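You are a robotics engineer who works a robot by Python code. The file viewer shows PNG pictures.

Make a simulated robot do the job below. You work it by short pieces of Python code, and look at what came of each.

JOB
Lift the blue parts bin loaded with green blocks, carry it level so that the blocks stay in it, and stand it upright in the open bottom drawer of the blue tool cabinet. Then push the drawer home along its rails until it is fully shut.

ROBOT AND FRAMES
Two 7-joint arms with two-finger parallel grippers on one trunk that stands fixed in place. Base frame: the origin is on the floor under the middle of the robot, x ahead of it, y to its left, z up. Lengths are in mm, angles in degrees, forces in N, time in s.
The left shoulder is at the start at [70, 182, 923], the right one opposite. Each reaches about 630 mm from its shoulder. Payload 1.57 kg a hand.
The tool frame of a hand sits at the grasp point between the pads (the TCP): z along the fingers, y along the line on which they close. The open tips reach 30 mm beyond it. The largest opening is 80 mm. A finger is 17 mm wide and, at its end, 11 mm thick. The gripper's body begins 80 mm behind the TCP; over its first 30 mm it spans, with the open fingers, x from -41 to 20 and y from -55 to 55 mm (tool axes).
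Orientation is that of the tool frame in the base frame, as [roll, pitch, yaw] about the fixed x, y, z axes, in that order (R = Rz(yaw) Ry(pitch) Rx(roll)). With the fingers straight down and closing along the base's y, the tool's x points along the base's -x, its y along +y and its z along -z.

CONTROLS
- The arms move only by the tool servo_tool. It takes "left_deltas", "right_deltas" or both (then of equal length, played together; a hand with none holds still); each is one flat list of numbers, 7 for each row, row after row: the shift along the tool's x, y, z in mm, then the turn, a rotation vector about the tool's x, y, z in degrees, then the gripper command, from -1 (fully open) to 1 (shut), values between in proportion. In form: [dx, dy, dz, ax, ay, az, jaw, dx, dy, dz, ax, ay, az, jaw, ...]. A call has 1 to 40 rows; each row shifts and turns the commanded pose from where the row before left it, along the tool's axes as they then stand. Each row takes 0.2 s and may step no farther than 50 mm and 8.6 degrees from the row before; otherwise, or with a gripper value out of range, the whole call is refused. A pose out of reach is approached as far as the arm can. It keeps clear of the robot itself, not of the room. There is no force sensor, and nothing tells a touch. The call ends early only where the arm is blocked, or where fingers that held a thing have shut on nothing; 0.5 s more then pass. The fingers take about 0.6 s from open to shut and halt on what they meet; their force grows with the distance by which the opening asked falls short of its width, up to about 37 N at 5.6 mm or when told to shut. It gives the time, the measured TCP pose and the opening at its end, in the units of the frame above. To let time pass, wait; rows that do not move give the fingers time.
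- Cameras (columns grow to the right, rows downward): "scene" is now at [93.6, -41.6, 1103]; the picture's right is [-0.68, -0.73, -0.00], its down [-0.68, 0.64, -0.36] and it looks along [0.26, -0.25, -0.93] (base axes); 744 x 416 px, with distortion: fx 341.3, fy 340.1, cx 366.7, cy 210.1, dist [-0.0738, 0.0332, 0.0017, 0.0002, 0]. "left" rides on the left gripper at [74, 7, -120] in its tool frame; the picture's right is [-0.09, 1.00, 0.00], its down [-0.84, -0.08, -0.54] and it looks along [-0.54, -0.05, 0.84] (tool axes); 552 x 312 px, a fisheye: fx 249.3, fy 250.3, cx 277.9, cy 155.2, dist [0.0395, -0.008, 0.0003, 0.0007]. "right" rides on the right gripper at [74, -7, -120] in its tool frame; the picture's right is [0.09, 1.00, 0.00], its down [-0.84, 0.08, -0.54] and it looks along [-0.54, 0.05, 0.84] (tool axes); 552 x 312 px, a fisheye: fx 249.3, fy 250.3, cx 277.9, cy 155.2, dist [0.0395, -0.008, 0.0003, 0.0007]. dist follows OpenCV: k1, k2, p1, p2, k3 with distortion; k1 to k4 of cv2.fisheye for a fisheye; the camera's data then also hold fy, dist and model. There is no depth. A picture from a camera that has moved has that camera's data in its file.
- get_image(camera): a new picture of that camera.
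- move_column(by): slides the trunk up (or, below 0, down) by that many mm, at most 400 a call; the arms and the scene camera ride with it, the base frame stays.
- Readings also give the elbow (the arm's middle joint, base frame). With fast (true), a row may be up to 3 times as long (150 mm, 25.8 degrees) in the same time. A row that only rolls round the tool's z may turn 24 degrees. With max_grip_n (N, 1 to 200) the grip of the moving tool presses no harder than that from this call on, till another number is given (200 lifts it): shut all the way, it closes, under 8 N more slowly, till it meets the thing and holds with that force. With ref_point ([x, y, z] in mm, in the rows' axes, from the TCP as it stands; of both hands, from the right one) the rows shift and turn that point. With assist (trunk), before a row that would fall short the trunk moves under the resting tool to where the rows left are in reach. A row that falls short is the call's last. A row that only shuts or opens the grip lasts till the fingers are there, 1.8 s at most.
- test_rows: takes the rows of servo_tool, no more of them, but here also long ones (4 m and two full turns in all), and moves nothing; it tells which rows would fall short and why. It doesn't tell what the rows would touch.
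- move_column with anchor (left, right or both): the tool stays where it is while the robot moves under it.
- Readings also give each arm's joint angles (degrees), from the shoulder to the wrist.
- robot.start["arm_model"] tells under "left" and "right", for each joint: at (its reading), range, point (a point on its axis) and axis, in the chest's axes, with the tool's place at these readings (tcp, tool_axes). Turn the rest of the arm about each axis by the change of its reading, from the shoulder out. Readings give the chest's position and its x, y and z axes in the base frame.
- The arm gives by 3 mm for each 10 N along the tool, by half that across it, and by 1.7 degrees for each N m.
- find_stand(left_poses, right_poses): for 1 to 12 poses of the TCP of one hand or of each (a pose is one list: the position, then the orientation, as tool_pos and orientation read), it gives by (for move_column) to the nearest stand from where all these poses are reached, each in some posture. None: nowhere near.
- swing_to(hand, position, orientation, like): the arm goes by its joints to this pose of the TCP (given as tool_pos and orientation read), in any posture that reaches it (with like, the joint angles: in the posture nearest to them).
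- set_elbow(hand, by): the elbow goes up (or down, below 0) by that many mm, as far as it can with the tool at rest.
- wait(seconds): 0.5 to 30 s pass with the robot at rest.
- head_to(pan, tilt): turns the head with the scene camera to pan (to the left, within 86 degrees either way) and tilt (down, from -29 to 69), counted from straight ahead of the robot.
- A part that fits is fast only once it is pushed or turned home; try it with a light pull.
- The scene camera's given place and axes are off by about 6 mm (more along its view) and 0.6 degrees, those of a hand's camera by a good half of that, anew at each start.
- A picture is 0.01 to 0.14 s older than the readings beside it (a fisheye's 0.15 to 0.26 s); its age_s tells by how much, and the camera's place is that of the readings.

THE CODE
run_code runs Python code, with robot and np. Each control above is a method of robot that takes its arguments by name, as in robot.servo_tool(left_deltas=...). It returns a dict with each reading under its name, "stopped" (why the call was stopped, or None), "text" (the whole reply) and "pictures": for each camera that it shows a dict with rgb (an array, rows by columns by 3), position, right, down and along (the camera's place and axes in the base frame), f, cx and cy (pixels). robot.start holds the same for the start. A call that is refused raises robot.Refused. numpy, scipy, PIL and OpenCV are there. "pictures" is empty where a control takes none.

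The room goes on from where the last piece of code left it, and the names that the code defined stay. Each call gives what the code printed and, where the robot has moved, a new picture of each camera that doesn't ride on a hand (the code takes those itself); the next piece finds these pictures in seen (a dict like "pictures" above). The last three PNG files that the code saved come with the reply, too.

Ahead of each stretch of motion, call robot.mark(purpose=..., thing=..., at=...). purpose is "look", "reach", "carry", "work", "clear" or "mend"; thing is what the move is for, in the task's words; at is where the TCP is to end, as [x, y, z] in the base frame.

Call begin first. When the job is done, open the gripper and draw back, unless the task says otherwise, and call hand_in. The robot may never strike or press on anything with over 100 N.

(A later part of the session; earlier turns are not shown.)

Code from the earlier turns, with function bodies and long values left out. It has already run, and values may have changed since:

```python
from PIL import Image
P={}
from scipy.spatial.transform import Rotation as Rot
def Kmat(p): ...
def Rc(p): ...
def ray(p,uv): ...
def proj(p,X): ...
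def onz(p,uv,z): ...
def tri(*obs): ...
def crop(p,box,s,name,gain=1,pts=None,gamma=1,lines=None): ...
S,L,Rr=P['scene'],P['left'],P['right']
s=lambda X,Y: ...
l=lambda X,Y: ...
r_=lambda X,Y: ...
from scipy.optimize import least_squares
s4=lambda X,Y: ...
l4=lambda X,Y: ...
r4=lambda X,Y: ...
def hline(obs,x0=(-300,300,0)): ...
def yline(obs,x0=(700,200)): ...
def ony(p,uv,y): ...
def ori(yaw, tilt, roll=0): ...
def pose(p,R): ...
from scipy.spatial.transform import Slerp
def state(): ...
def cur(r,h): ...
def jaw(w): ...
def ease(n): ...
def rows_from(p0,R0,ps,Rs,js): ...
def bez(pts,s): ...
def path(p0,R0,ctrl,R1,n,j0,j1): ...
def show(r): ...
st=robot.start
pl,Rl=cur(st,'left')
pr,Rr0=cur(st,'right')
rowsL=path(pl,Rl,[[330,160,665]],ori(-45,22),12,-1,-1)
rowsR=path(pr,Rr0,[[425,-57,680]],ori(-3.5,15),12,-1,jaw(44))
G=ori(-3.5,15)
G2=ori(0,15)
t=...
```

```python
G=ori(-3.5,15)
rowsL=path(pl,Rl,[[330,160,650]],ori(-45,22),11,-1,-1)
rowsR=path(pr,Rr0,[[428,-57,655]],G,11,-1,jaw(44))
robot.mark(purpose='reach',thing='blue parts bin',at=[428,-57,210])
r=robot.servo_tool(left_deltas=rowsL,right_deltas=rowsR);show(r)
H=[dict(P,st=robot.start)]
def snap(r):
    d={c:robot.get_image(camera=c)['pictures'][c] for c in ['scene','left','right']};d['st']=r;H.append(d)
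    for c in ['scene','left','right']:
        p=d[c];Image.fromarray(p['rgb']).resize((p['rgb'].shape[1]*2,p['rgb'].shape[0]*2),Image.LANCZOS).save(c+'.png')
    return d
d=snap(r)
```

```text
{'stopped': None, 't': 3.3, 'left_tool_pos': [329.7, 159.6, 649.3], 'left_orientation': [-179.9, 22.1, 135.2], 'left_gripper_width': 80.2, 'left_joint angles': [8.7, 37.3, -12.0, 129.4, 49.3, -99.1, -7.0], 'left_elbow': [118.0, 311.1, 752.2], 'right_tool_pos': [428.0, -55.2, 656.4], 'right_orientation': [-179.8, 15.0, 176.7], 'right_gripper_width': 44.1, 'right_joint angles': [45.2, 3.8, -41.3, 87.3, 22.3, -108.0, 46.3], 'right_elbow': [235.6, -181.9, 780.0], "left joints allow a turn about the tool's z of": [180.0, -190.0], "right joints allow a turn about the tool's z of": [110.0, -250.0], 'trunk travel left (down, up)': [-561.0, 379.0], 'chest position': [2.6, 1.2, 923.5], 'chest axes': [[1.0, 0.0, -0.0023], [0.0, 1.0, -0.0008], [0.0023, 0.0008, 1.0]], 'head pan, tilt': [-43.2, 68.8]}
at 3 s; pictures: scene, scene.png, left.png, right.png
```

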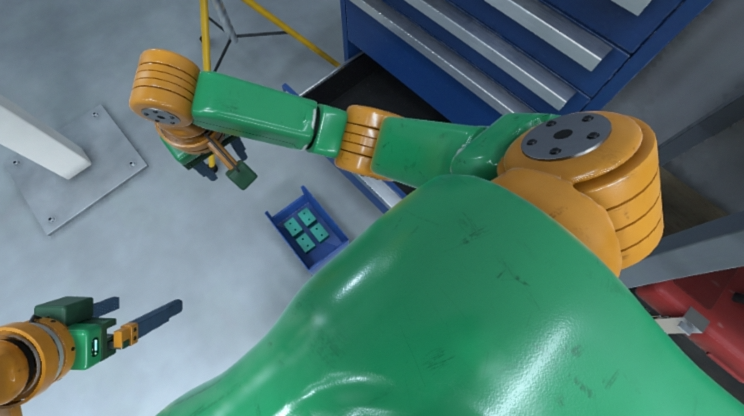

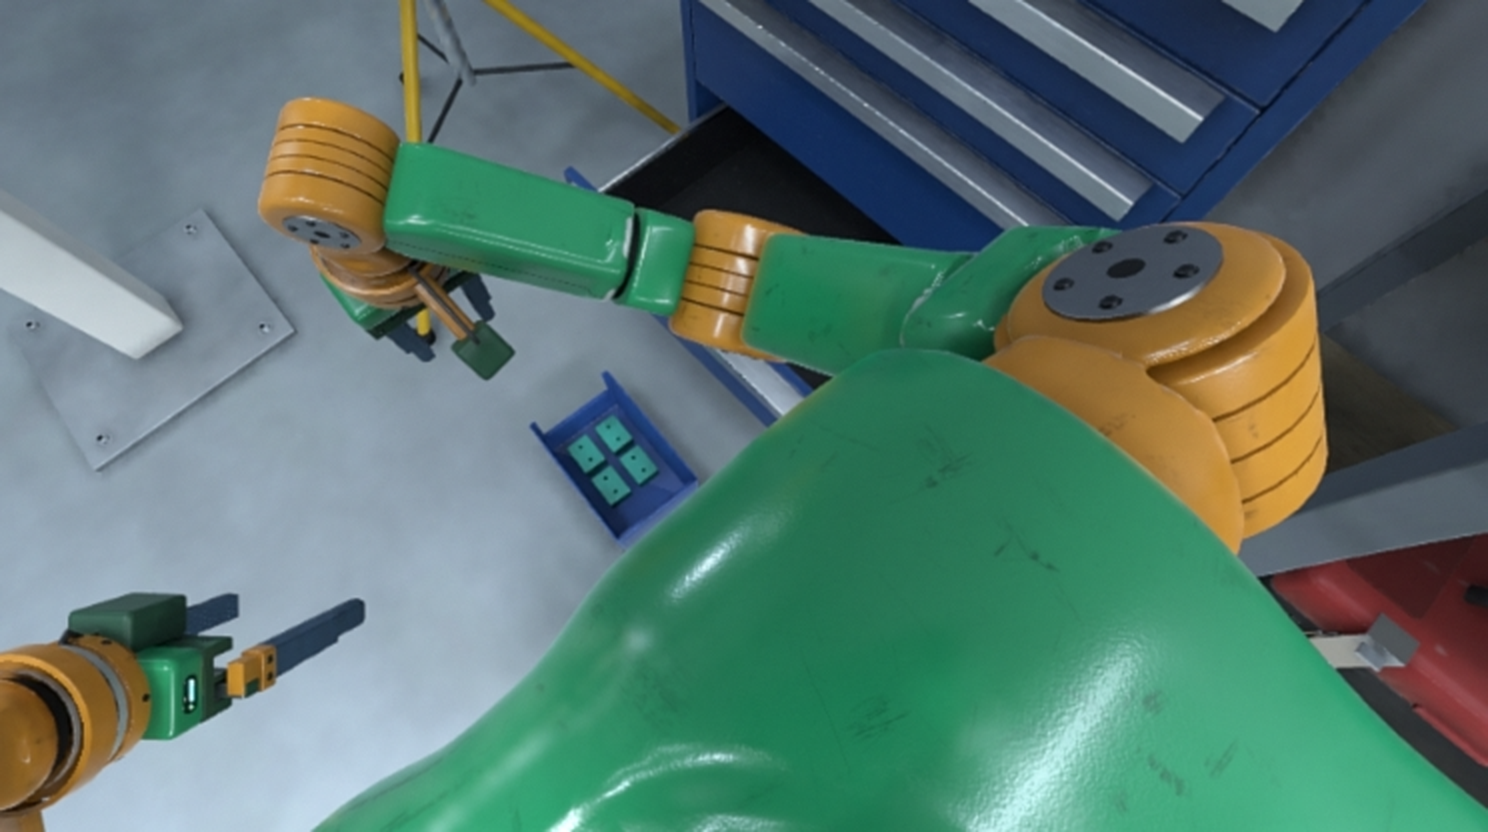

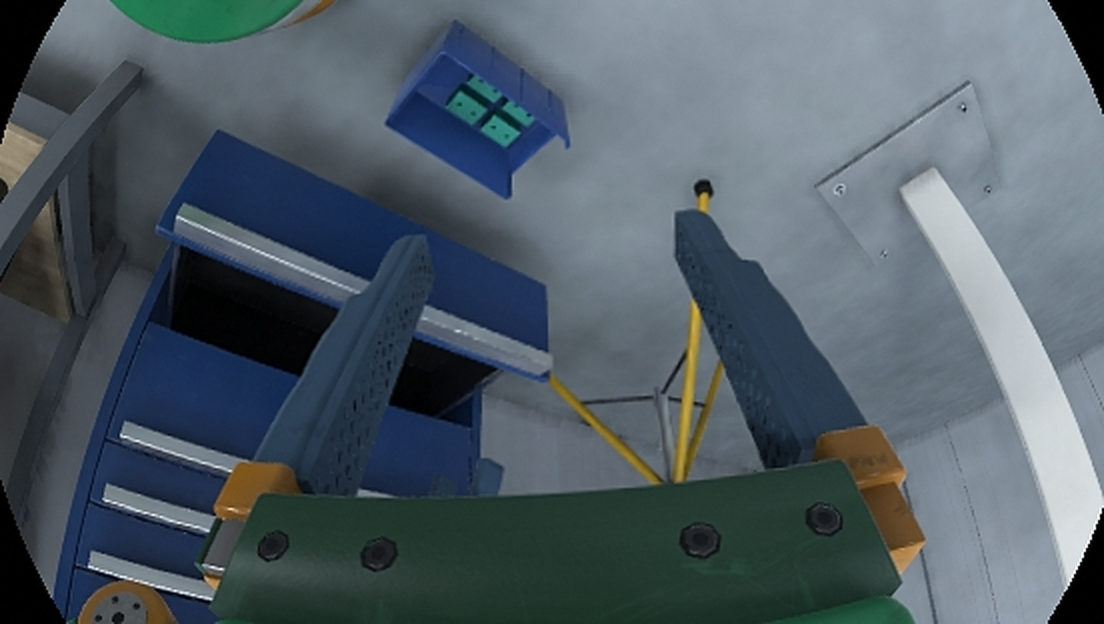

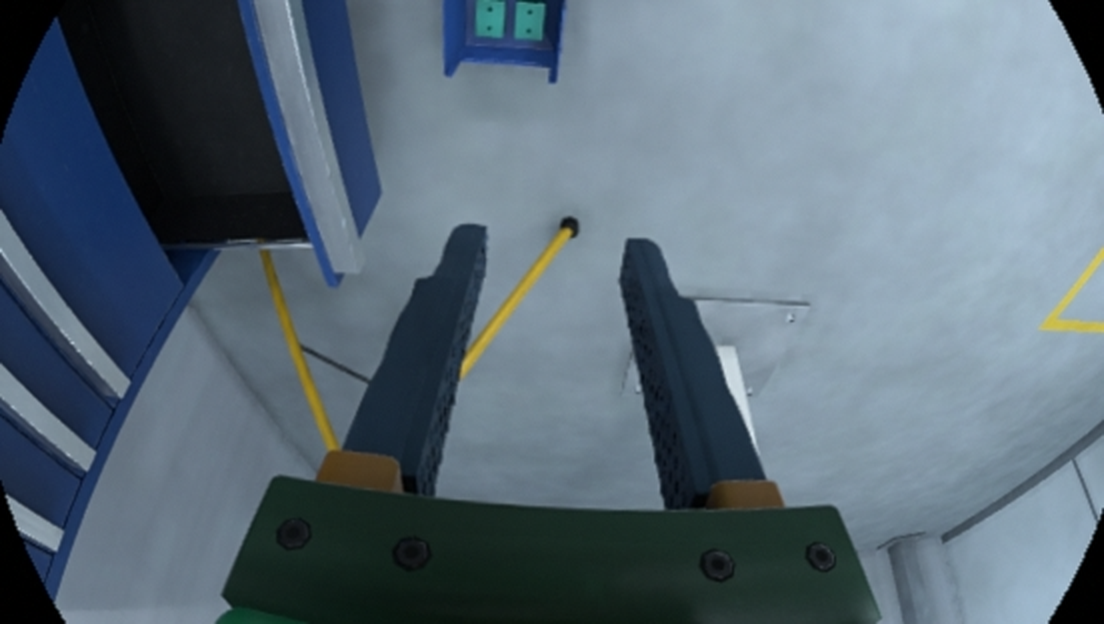

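```python
robot.mark(purpose='reach',thing='blue parts bin',at=[428,-57,210])
r=robot.move_column(by=-300);show(r);d=snap(r)
if r['stopped'] is None and r['right_elbow'][1]>-215 and r['right_tool_pos'][2]>340:
    r=robot.move_column(by=-145);show(r);d=snap(r)
```

```text
{'stopped': None, 't': 7.4, 'left_tool_pos': [330.5, 160.3, 349.1], 'left_orientation': [-179.9, 22.1, 135.1], 'left_gripper_width': 80.2, 'left_joint angles': [9.0, 37.4, -12.0, 129.5, 49.5, -99.3, -6.8], 'left_elbow': [117.5, 309.1, 452.0], 'right_tool_pos': [427.8, -55.4, 357.2], 'right_orientation': [-179.8, 15.0, 176.7], 'right_gripper_width': 44.1, 'right_joint angles': [45.5, 3.9, -41.4, 87.4, 22.7, -108.2, 46.4], 'right_elbow': [235.7, -183.5, 479.7], 'trunk travel left (down, up)': [-261.0, 679.0], 'chest position': [0.6, 0.7, 623.0], 'chest axes': [[1.0, 0.0, -0.0023], [0.0, 1.0, -0.0008], [0.0023, 0.0008, 1.0]], 'head pan, tilt': [-43.2, 68.8]}
{'stopped': None, 't': 9.8, 'left_tool_pos': [329.5, 159.6, 203.4], 'left_orientation': [-179.9, 22.1, 135.1], 'left_gripper_width': 80.2, 'left_joint angles': [8.7, 37.2, -11.9, 129.3, 49.3, -99.1, -7.1], 'left_elbow': [118.0, 312.5, 306.5], 'right_tool_pos': [428.1, -55.5, 211.1], 'right_orientation': [-179.8, 15.0, 176.7], 'right_gripper_width': 44.1, 'right_joint angles': [45.5, 4.0, -41.5, 87.3, 22.7, -108.0, 46.5], 'right_elbow': [237.7, -183.4, 338.8], 'trunk travel left (down, up)': [-116.0, 824.0], 'chest position': [0.1, 0.4, 479.4], 'chest axes': [[1.0, 0.0, -0.0023], [0.0, 1.0, -0.0008], [0.0023, 0.0008, 1.0]], 'head pan, tilt': [-43.2, 68.8]}
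at 10 s; pictures: scene, scene.png, left.png, right.png
```

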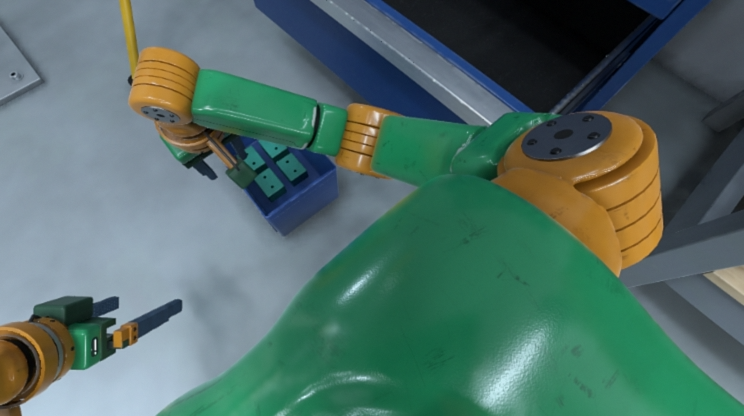

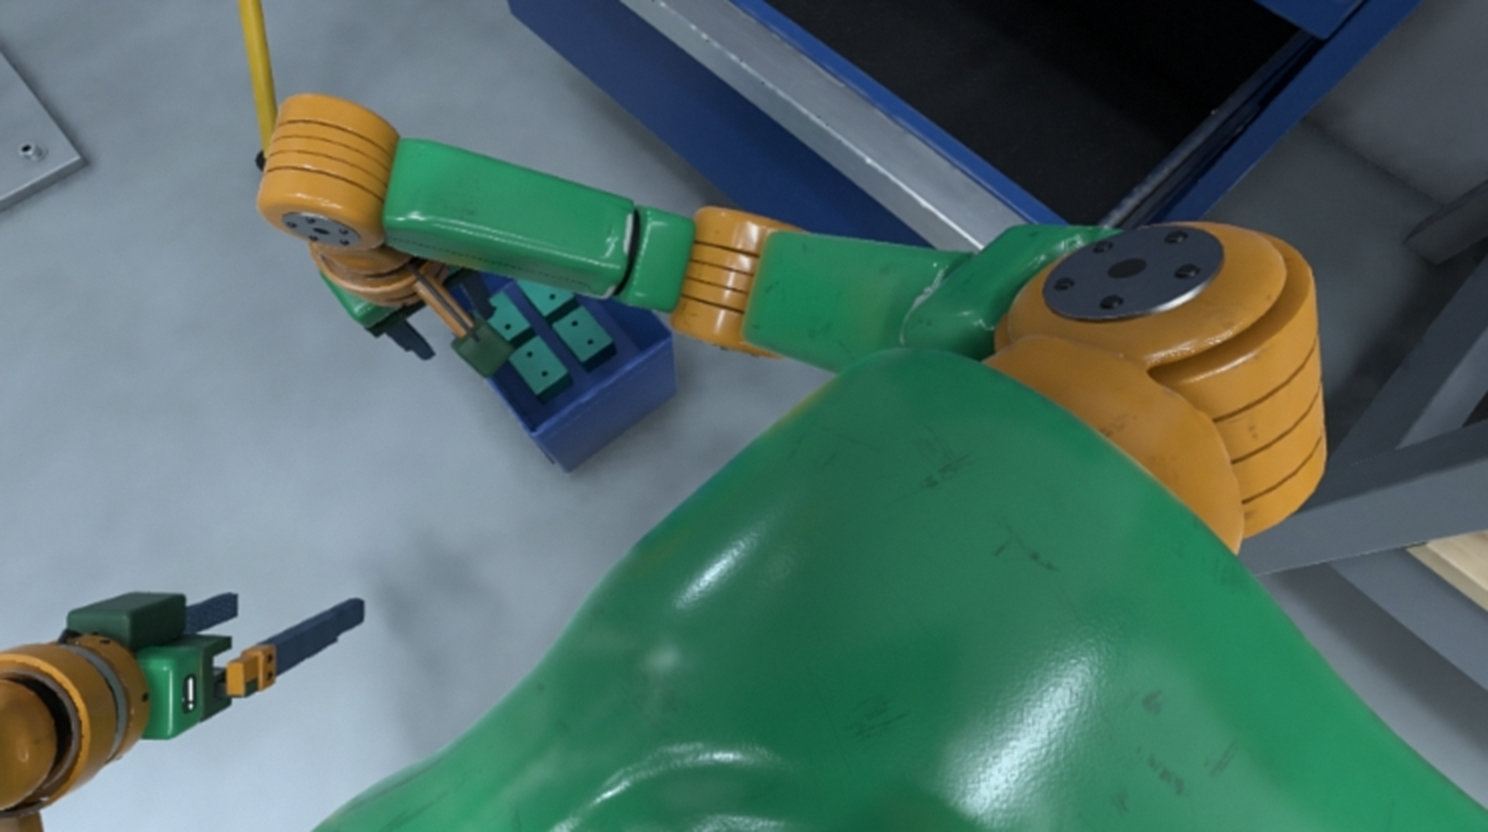

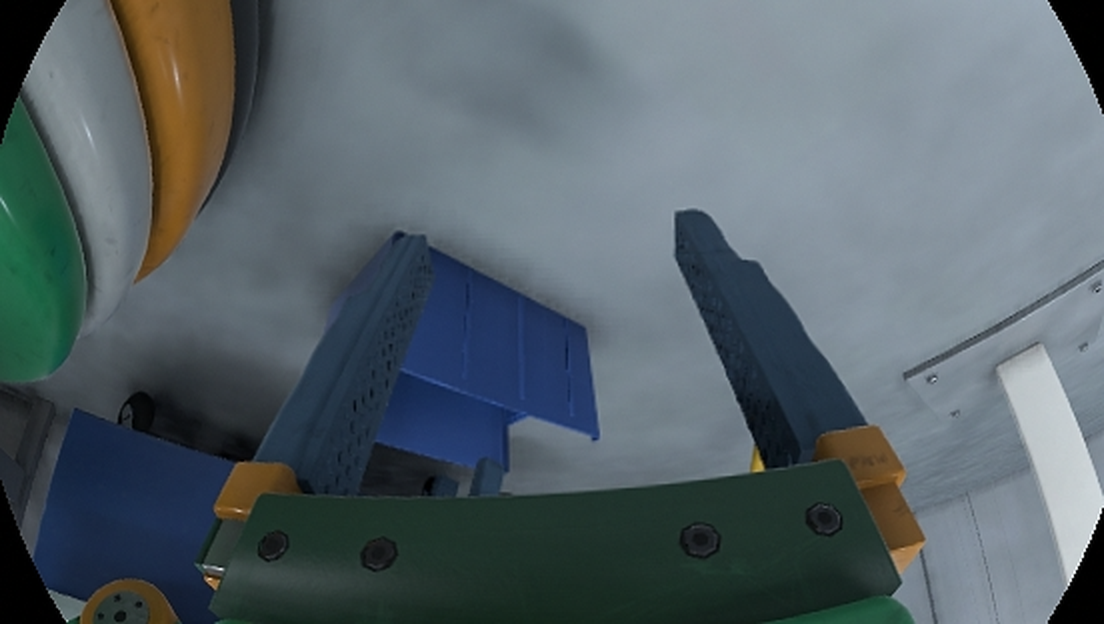

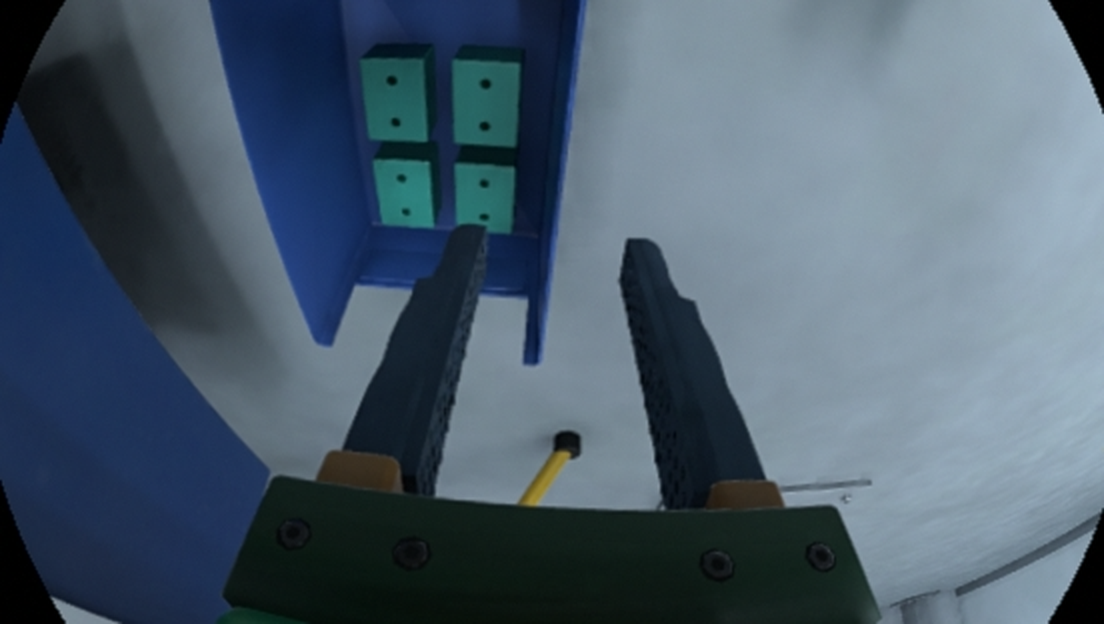

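```python
crop(H[3]['right'],(140,0,330,200),6,'a.png',1.6,gamma=.8)
crop(H[3]['left'],(180,100,320,250),8,'b.png',1.7,gamma=.9)
crop(H[2]['left'],(140,20,320,180),7,'c.png',1.5,gamma=.9)
```

```text
at 10 s; pictures: a.png, b.png, c.png
```

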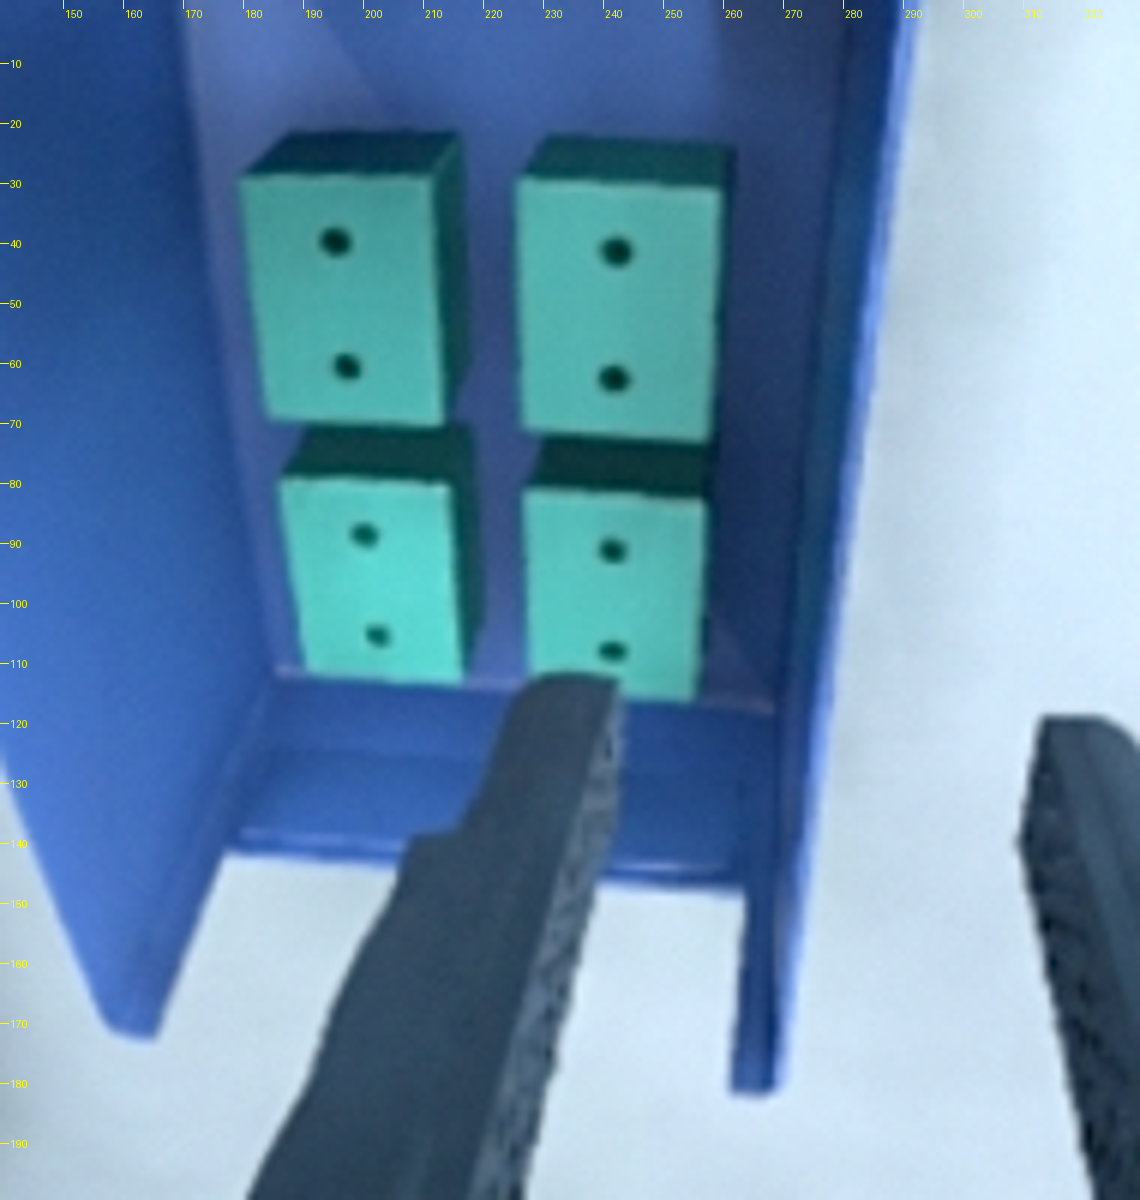

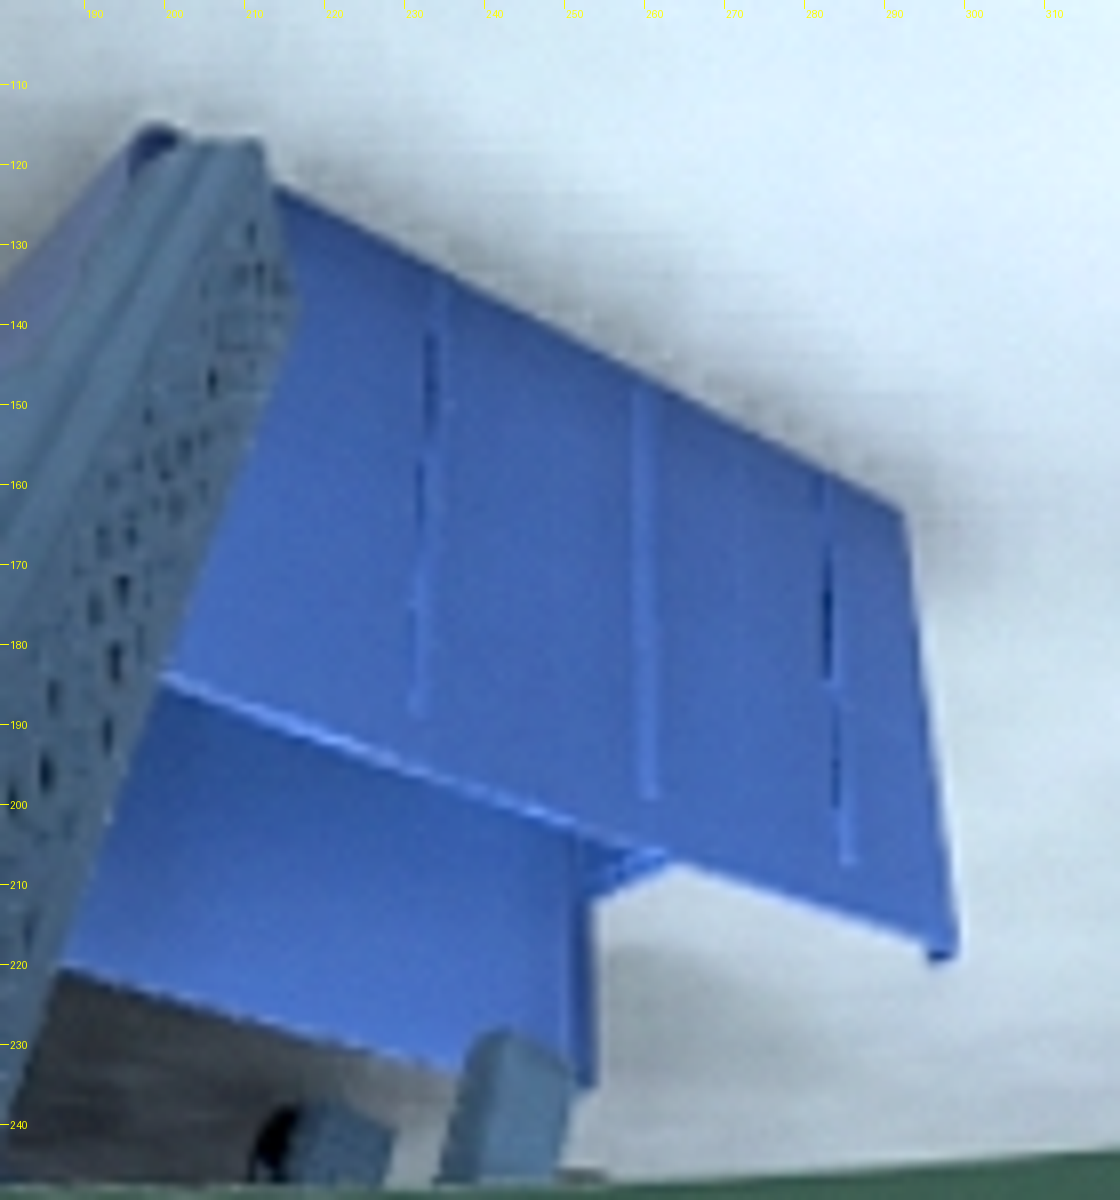

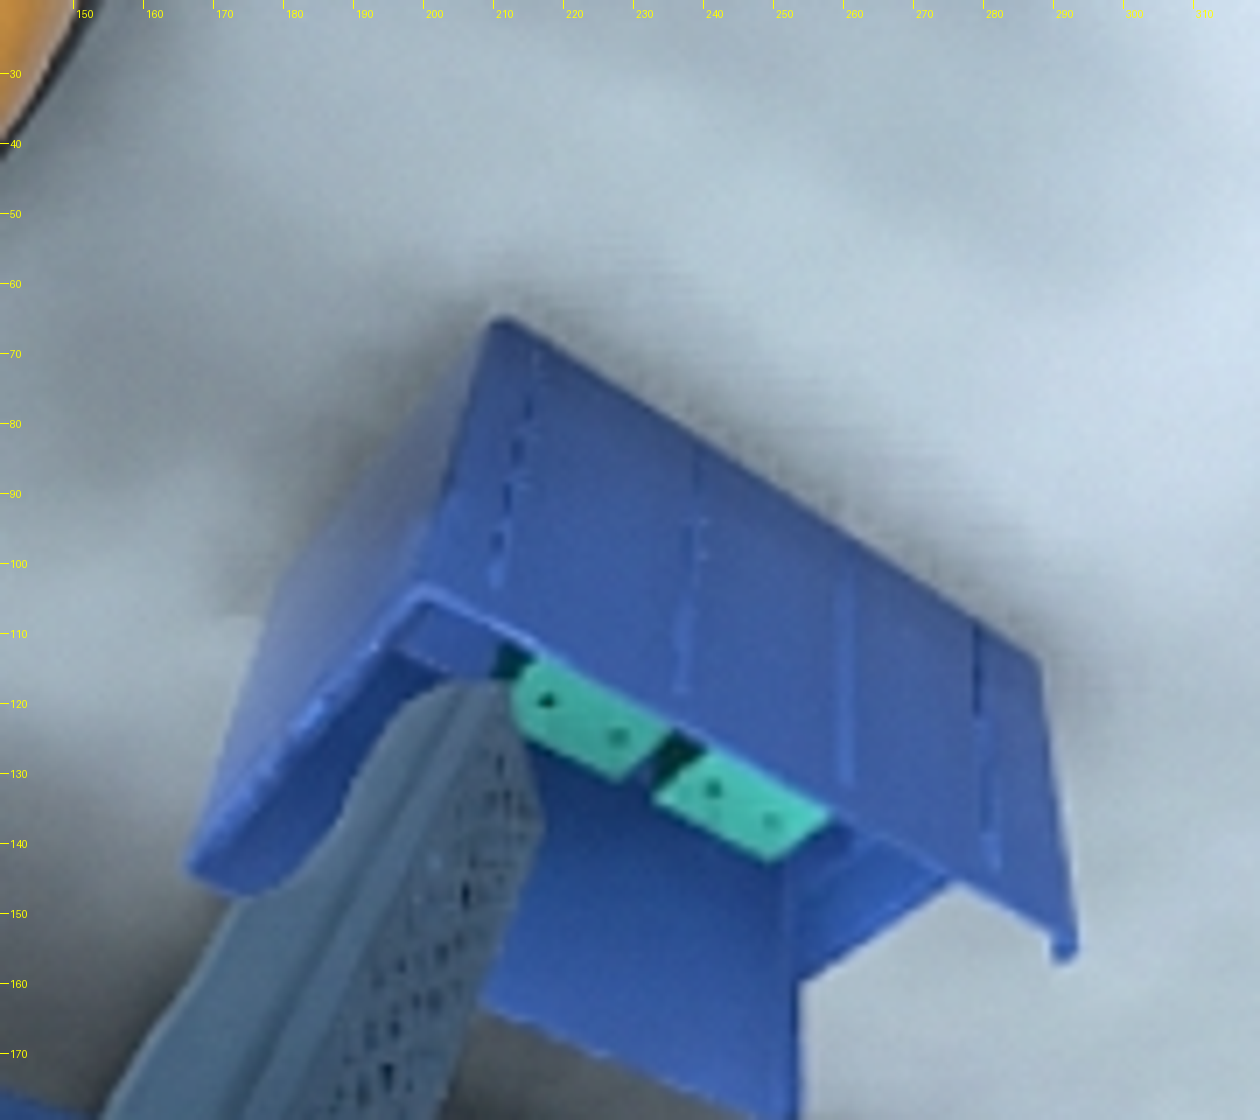

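```python
def C(i,c,x0,y0,sc): return lambda X,Y:(i,c,(x0+X/sc-.5,y0+Y/sc-.5))
s0=C(0,'scene',250,170,9);l0=C(0,'left',180,80,9);r0=C(0,'right',290,60,9)
r3=C(3,'right',140,0,6);l3=C(3,'left',180,100,8);l2=C(2,'left',140,20,7)
F=lambda i,c,X,Y:(i,{'s':'scene','l':'left','r':'right'}[c],(X/2-.5,Y/2-.5))
OB={
'h1':[s0(647,584),l0(432,405),r0(351,407),r3(335,241),F(3,'s',589,345)],
'h2':[s0(600,528),l0(444,488),r0(330,489),r3(347,366),F(3,'s',574,324)],
'h3':[s0(531,444),l0(460,605),r0(299,608),r3(364,534),F(3,'s',552,295)],
'h4':[s0(487,389),l0(473,681),r0(279,684),r3(377,635)],
'h5':[s0(519,681),l0(616,397),r0(522,438),r3(617,251),l2(546,700),F(3,'s',544,374)],
'h6':[s0(474,621),l0(624,480),r0(498,520),r3(614,378),l2(618,738),F(3,'s',531,353)],
'h7':[s0(406,538),l0(635,600),r3(612,550),l2(713,789),F(3,'s',510,324)],
'h8':[s0(362,482),l0(644,675),r3(612,651),l2(771,821)],
'flt':[s0(145,376),l0(770,952),r3(755,1093),l3(943,957),l2(1064,957),F(1,'l',568,147),F(1,'r',553,81)],
'frt':[s0(470,143),l0(316,966),r0(156,936),r3(135,1037),F(1,'l',508,197),F(1,'r',448,76)],
'nlt':[l0(745,207),r0(848,291),l2(425,587)],
'nrt':[s0(889,630),l0(153,243),r0(331,176),l2(186,868),F(1,'l',385,123),F(3,'s',672,335)],
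'nlb':[l0(742,73),r0(690,163),l2(502,315),l3(155,122),F(1,'l',455,20),F(3,'s',568,473)],
'flb':[l2(1040,660),l3(905,512)],
'foot':[F(0,'s',424,338),F(0,'l',573,463),F(0,'r',667,440),F(1,'l',703,187),F(1,'r',569,227),F(3,'r',567,444)],
'b1':[F(0,'s',264,328),F(1,'l',839,190),F(3,'s',30,151),F(3,'l',933,379)],
'b2':[F(0,'s',191,229),F(1,'l',883,254),F(3,'l',955,413)],
'b3':[F(0,'s',103,440),F(1,'l',963,107),F(1,'r',791,318),F(3,'l',1097,287),F(3,'r',846,498)],
'dnb':[C(0,'left',0,0,4)(472,88),F(1,'l',218,129),F(3,'l',75,408)],
'dfb':[C(0,'scene',260,0,4)(140,512),C(0,'left',0,0,4)(772,942),F(1,'l',546,285),F(1,'r',381,191),F(3,'s',510,14),F(3,'r',270,467)],
}
CAM=['scene','left','right'];CAL={c:np.zeros(6) for c in CAM}
def adj(p,q):
    R=Rc(p);u,_,vt=np.linalg.svd(R);R=u@vt
    R2=R@Rot.from_rotvec(q[3:],degrees=True).as_matrix()
    return dict(p,position=np.array(p['position'])+R@q[:3],right=R2[:,0],down=R2[:,1],along=R2[:,2])
def V(i,c): return adj(H[i][c],CAL[c])
def O(o): return (V(o[0],o[1]),o[2])
def ba():
    names=list(OB);X0=np.concatenate([tri(*[O(o) for o in OB[n]])[0] for n in names])
    def f(x):
        cal={c:x[6*i:6*i+6] for i,c in enumerate(CAM)};out=[];cache={}
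        for k,n in enumerate(names):
            X=x[18+3*k:21+3*k]
            for i,c,uv in OB[n]:
                if (i,c) not in cache: cache[i,c]=adj(H[i][c],cal[c])
                out+=list((proj(cache[i,c],X)[0]-uv)/(0.35 if n[0]=='h' else 0.6))
        out+=list(cal['scene']/[4,4,6,.4,.4,.4])+list(cal['left']/[2.5,2.5,3,.25,.25,.25])+list(cal['right']/[2.5,2.5,3,.25,.25,.25])
        return out
    r=least_squares(f,np.r_[np.zeros(18),X0],loss='soft_l1')
    for i,c in enumerate(CAM): CAL[c]=r.x[6*i:6*i+6];print(c,CAL[c].round(2))
    print('rms',np.sqrt(np.mean(r.fun**2)),np.abs(r.fun).max())
    return {n:r.x[18+3*k:21+3*k].round(1) for k,n in enumerate(names)}
X=ba()
for n in X: print(n,X[n])
print('rim',hline([O(o) for o in [r3(908,10),r3(872,300),r3(838,600),r3(805,900),l3(170,680),l3(410,768),l3(560,822),l2(440,597),l2(520,640)]],(-55,125,0)))
```

```text
scene [-1.22  0.11 -4.28 -0.28  0.21 -0.22]
left [ 1.92 -0.99 -0.46 -0.13  0.42  0.37]
right [-0.36 -0.64 -7.06 -0.18  0.65 -0.2 ]
rms 2.887954365493578 22.18214516259699
h1 [ 425.8 -153.5   45.7]
h2 [ 453.  -154.8   46.1]
h3 [ 494.2 -157.5   46.3]
h4 [ 521.9 -159.    45.7]
h5 [411.  -92.8  87.5]
h6 [434.3 -94.   89.1]
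h7 [467.6 -95.6  91.4]
h8 [489.1 -96.2  92.9]
flt [576.7 -66.3 124.8]
frt [ 564.9 -202.3  131.1]
nlt [345.9 -44.1 123.5]
nrt [ 337.4 -193.9  121. ]
nlb [350.2 -51.   -1.2]
flb [567.1 -54.9   9.2]
foot [897.8 -25.9  19. ]
b1 [1119.8  184.    24.2]
b2 [1427.2  183.7   23. ]
b3 [1112.6  502.5   28.4]
dnb [ 111.5 -321.5  147.9]
dfb [ 737.4 -317.3  153.2]
rim (np.float64(-51.6), np.float64(121.9), np.float64(-3.54), array([ 1.3,  0.9,  0.1, -1. ,  0.7,  1.1,  1.5, -2. , -2.1]))
at 10 s; pictures: none, as the robot has not moved
```

```python
for a,b in zip(['h5','h6','h7','h8'],['h1','h2','h3','h4']):
    o=[x for x in OB[a] if x[0]==2];OB[a]=[x for x in OB[a] if x[0]!=2];OB[b]+=o
for c in CAM: CAL[c]=np.zeros(6)
X=ba()
for n in X: print(n,X[n],[np.abs(proj(V(i,c),X[n])[0]-uv).max().round(1).item() for i,c,uv in OB[n]])
rim=hline([O(o) for o in [r3(908,10),r3(872,300),r3(838,600),r3(805,900),l3(170,680),l3(410,768),l3(560,822),l2(440,597),l2(520,640)]],(-55,125,0));print(rim)
def onplane(p,uv,p0,n):
    o,d=ray(p,uv); return (o+d*((np.array(p0)-o)@n)/(d@n)).round(1)
a=np.radians(rim[2]);n=np.array([-np.sin(a),np.cos(a),0])
for q in [(416,717),(440,285),(648,798),(643,390),(848,862),(825,480)]:
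    print(onplane(*O(l3(*q)),[400,rim[0]+3,0],n))
print('bottom edge',[onz(*O(l3(*q)),0).round(1) for q in [(275,183),(600,352),(900,508)]])
```

```text
scene [-1.72  1.81  4.7   0.1   0.    0.06]
left [ 2.19  3.32  3.1  -0.13  0.41  0.48]
right [ 2.15  0.19  1.55 -0.34  0.02  0.03]
rms 0.7490851462827706 4.6585833574193565
h1 [ 436.  -156.2   33.2] [0.2, 0.1, 0.0, 0.2, 1.6, 0.1]
h2 [ 464.3 -158.    33.2] [0.1, 0.1, 0.1, 0.2, 0.4, 0.4]
h3 [ 506.3 -161.    33.5] [0.1, 0.1, 0.2, 0.1, 0.7, 0.2]
h4 [ 533.6 -162.3   34.5] [0.1, 0.1, 0.1, 0.1, 0.4]
h5 [439.7 -99.9  33.1] [0.1, 0.1, 0.0, 0.1, 0.3]
h6 [ 467.7 -102.2   33.5] [0.1, 0.0, 0.1, 0.2, 0.8]
h7 [ 510.3 -105.2   33.1] [0.4, 0.0, 0.3, 1.2]
h8 [ 536.6 -106.1   35.6] [0.2, 0.0, 0.1]
flt [579.3 -68.  127.1] [0.5, 0.1, 0.2, 0.3, 0.3, 0.4, 0.4]
frt [ 573.5 -205.5  125.2] [0.5, 0.4, 0.1, 0.4, 0.9, 0.2]
nlt [351.1 -47.9 123.6] [0.7, 0.5, 0.2]
nrt [ 341.6 -195.7  122.9] [0.4, 0.1, 0.1, 0.2, 0.2, 0.3]
nlb [353.8 -53.4   1.2] [0.2, 0.6, 0.8, 0.5, 0.6, 0.4]
flb [570.7 -58.9  10.8] [0.6, 0.5]
foot [909.6 -31.5  12.9] [0.6, 0.3, 0.5, 1.0, 0.8, 0.5]
b1 [1128.5  179.    23.7] [0.2, 0.4, 0.2, 0.9]
b2 [1439.6  178.2   23.2] [0.1, 0.3, 0.3]
b3 [1128.2  499.1   24.3] [0.2, 0.3, 0.2, 0.3, 0.1]
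dnb [ 116.3 -320.   150.2] [0.1, 0.3, 0.2]
dfb [ 743.5 -320.9  150.7] [0.4, 0.3, 0.2, 0.1, 1.0, 0.9]
(np.float64(-51.0), np.float64(126.3), np.float64(-3.79), array([ 0.7,  0.6,  0.1, -0.6,  0.2,  0.5,  0.9, -1. , -1.1]))
[424.4 -49.6 117.8]
[423.2 -49.5  14.8]
[481.6 -53.4 117.2]
[481.  -53.4  15. ]
[539.8 -57.3 115.9]
[540.3 -57.3  14. ]
bottom edge [array([384.8, -57.5,   0. ]), array([475.9, -63.6,   0. ]), array([579.7, -70.6,   0. ])]
at 10 s; pictures: none, as the robot has not moved
```

```python
G=ori(-3.8,15)
p0,R0=cur(r,'right')
rows=path(p0,R0,[[458,-56,86]],G,8,jaw(44),jaw(44))
t=robot.test_rows(right_deltas=rows);print(t['text'])
if 'every row' in t['text']:
    robot.mark(purpose='reach',thing='blue parts bin',at=[458,-56,86])
    r=robot.servo_tool(right_deltas=rows);show(r);d=snap(r)
```

```text
every row is in reach
{'stopped': None, 't': 11.8, 'left_tool_pos': [329.5, 159.6, 203.0], 'left_orientation': [-179.9, 22.1, 135.1], 'left_gripper_width': 80.2, 'left_joint angles': [8.6, 37.2, -11.9, 129.3, 49.2, -99.0, -7.2], 'left_elbow': [116.2, 312.1, 305.5], 'right_tool_pos': [457.9, -55.9, 86.8], 'right_orientation': [-180.0, 15.0, 176.1], 'right_gripper_width': 44.1, 'right_joint angles': [43.9, -3.4, -44.6, 46.5, 17.7, -71.5, 39.6], 'right_elbow': [230.3, -151.9, 335.2], "right joints allow a turn about the tool's z of": [140.0, -230.0], 'trunk travel left (down, up)': [-116.0, 824.0], 'chest position': [0.1, 0.4, 479.4], 'chest axes': [[1.0, 0.0, -0.0024], [0.0, 1.0, -0.0009], [0.0024, 0.0009, 1.0]], 'head pan, tilt': [-43.2, 68.8]}
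at 12 s; pictures: scene, scene.png, left.png, right.png
```

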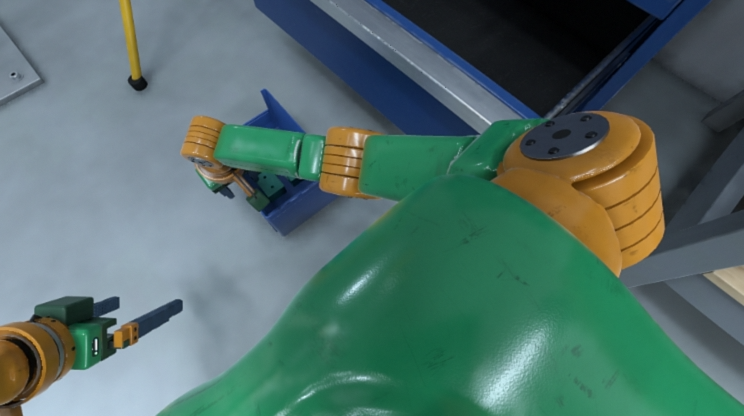

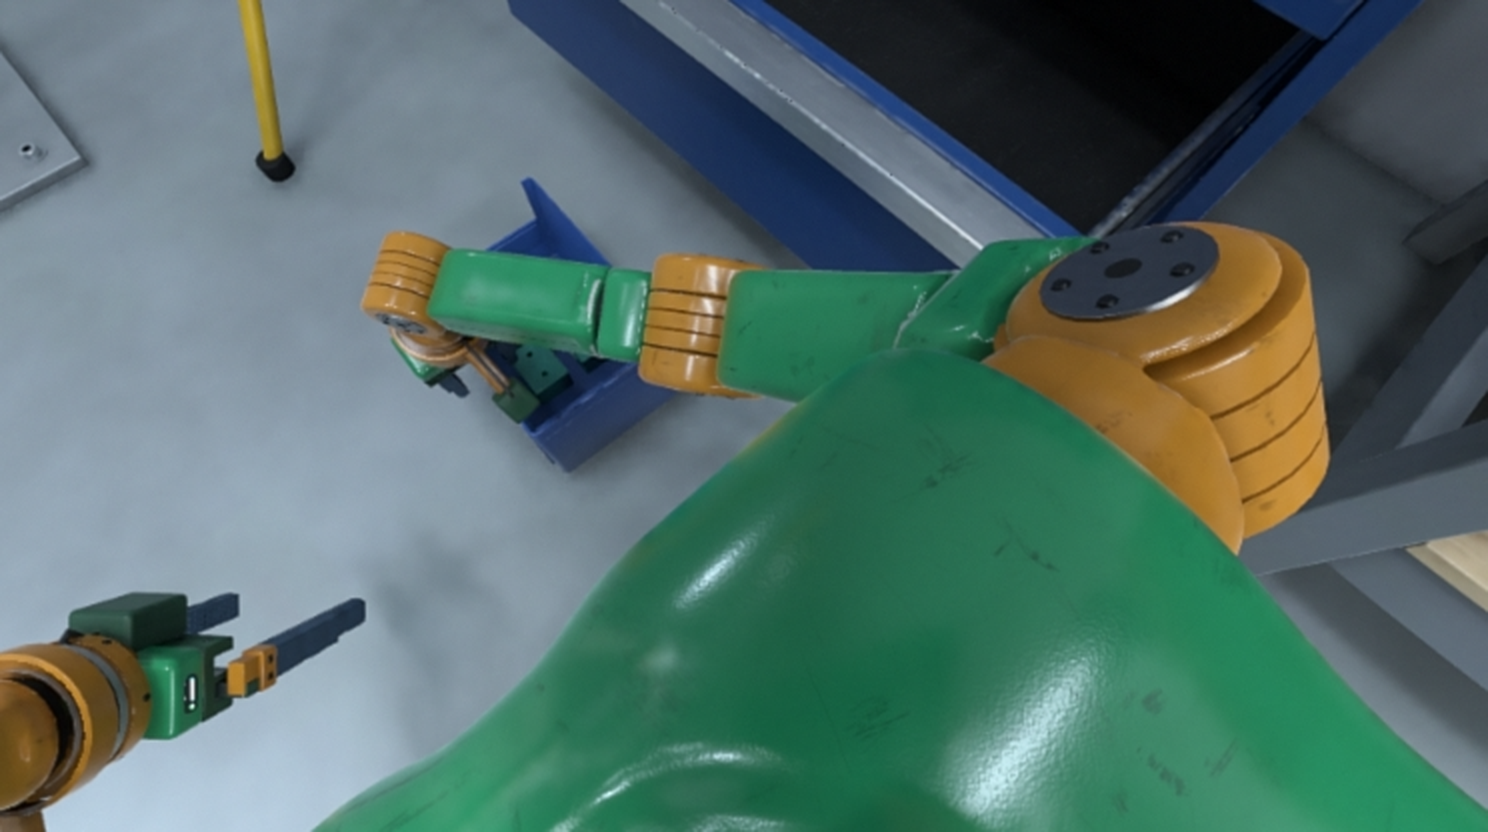

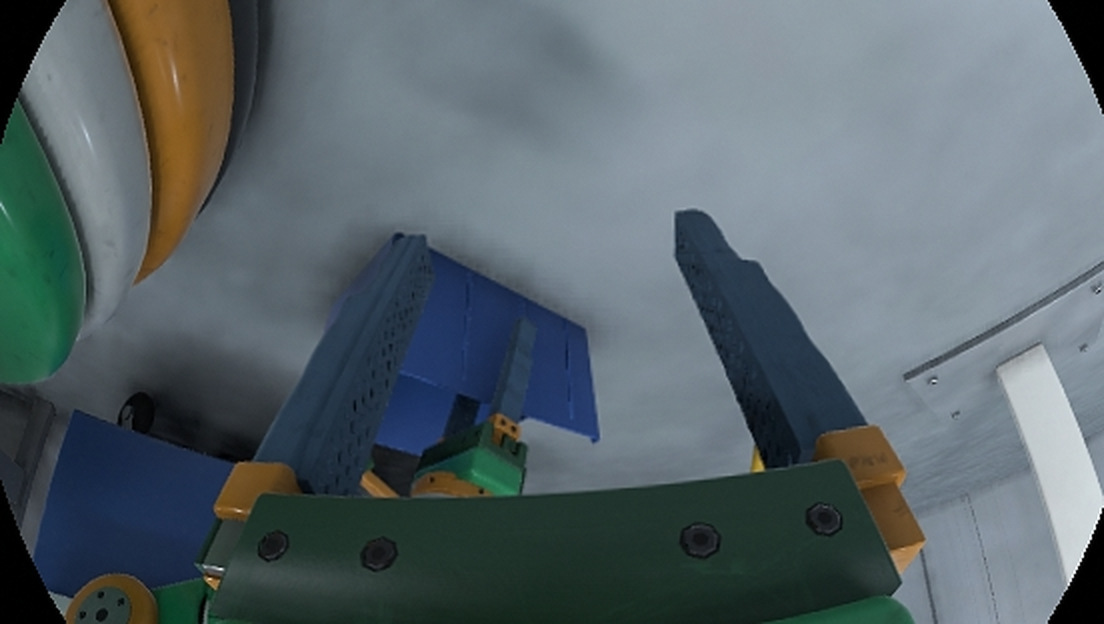

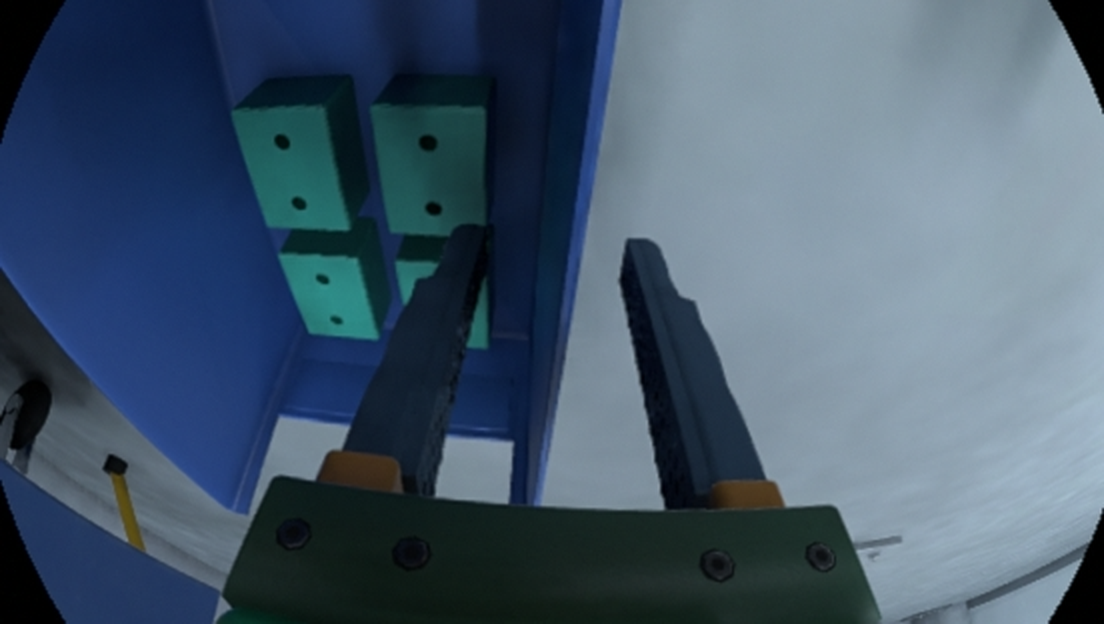

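```python
r=robot.servo_tool(right_deltas=[0,0,0,0,0,0,1]);show(r);d=snap(r);i_grip=len(H)-1
if 0.5<r['right_gripper_width']<12:
    p0,R0=cur(r,'right')
    robot.mark(purpose='carry',thing='blue parts bin',at=[400,-395,260])
    rows=path(p0,R0,[p0+[0,0,60],[440,-58,240]],G,10,1,1)
    r=robot.servo_tool(right_deltas=rows);show(r);d=snap(r)
```

```text
{'stopped': None, 't': 13.3, 'left_tool_pos': [329.5, 159.6, 203.0], 'left_orientation': [-179.9, 22.1, 135.1], 'left_gripper_width': 80.2, 'left_joint angles': [8.6, 37.2, -11.9, 129.2, 49.2, -99.0, -7.2], 'left_elbow': [116.2, 312.1, 305.5], 'right_tool_pos': [457.7, -56.0, 87.3], 'right_orientation': [-178.7, 14.9, 176.3], 'right_gripper_width': 2.9, 'right_joint angles': [45.1, -4.9, -45.1, 43.6, 17.0, -71.2, 39.9], 'right_elbow': [236.6, -147.5, 339.3], "right joints allow a turn about the tool's z of": [140.0, -230.0], 'trunk travel left (down, up)': [-116.0, 824.0], 'chest position': [-0.1, 0.5, 479.4], 'chest axes': [[1.0, -0.0002, -0.0018], [0.0002, 1.0, -0.0012], [0.0018, 0.0012, 1.0]], 'head pan, tilt': [-43.2, 68.8]}
{'stopped': None, 't': 15.6, 'left_tool_pos': [329.6, 159.6, 202.9], 'left_orientation': [-179.9, 22.1, 135.1], 'left_gripper_width': 80.2, 'left_joint angles': [8.7, 37.3, -11.8, 129.4, 49.3, -99.2, -7.0], 'left_elbow': [117.6, 312.8, 301.9], 'right_tool_pos': [440.2, -61.3, 239.0], 'right_orientation': [178.0, 14.8, 175.6], 'right_gripper_width': 2.9, 'right_joint angles': [49.9, 4.4, -38.1, 86.7, 26.2, -110.6, 45.3], 'right_elbow': [249.4, -183.8, 352.0], "right joints allow a turn about the tool's z of": [120.0, -240.0], 'trunk travel left (down, up)': [-116.0, 824.0], 'chest position': [1.8, 0.5, 478.2], 'chest axes': [[1.0, 0.0, -0.0035], [0.0, 1.0, -0.0004], [0.0035, 0.0004, 1.0]], 'head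 pan, tilt': [-43.2, 68.8]}
at 16 s; pictures: scene, scene.png, left.png, right.png
```

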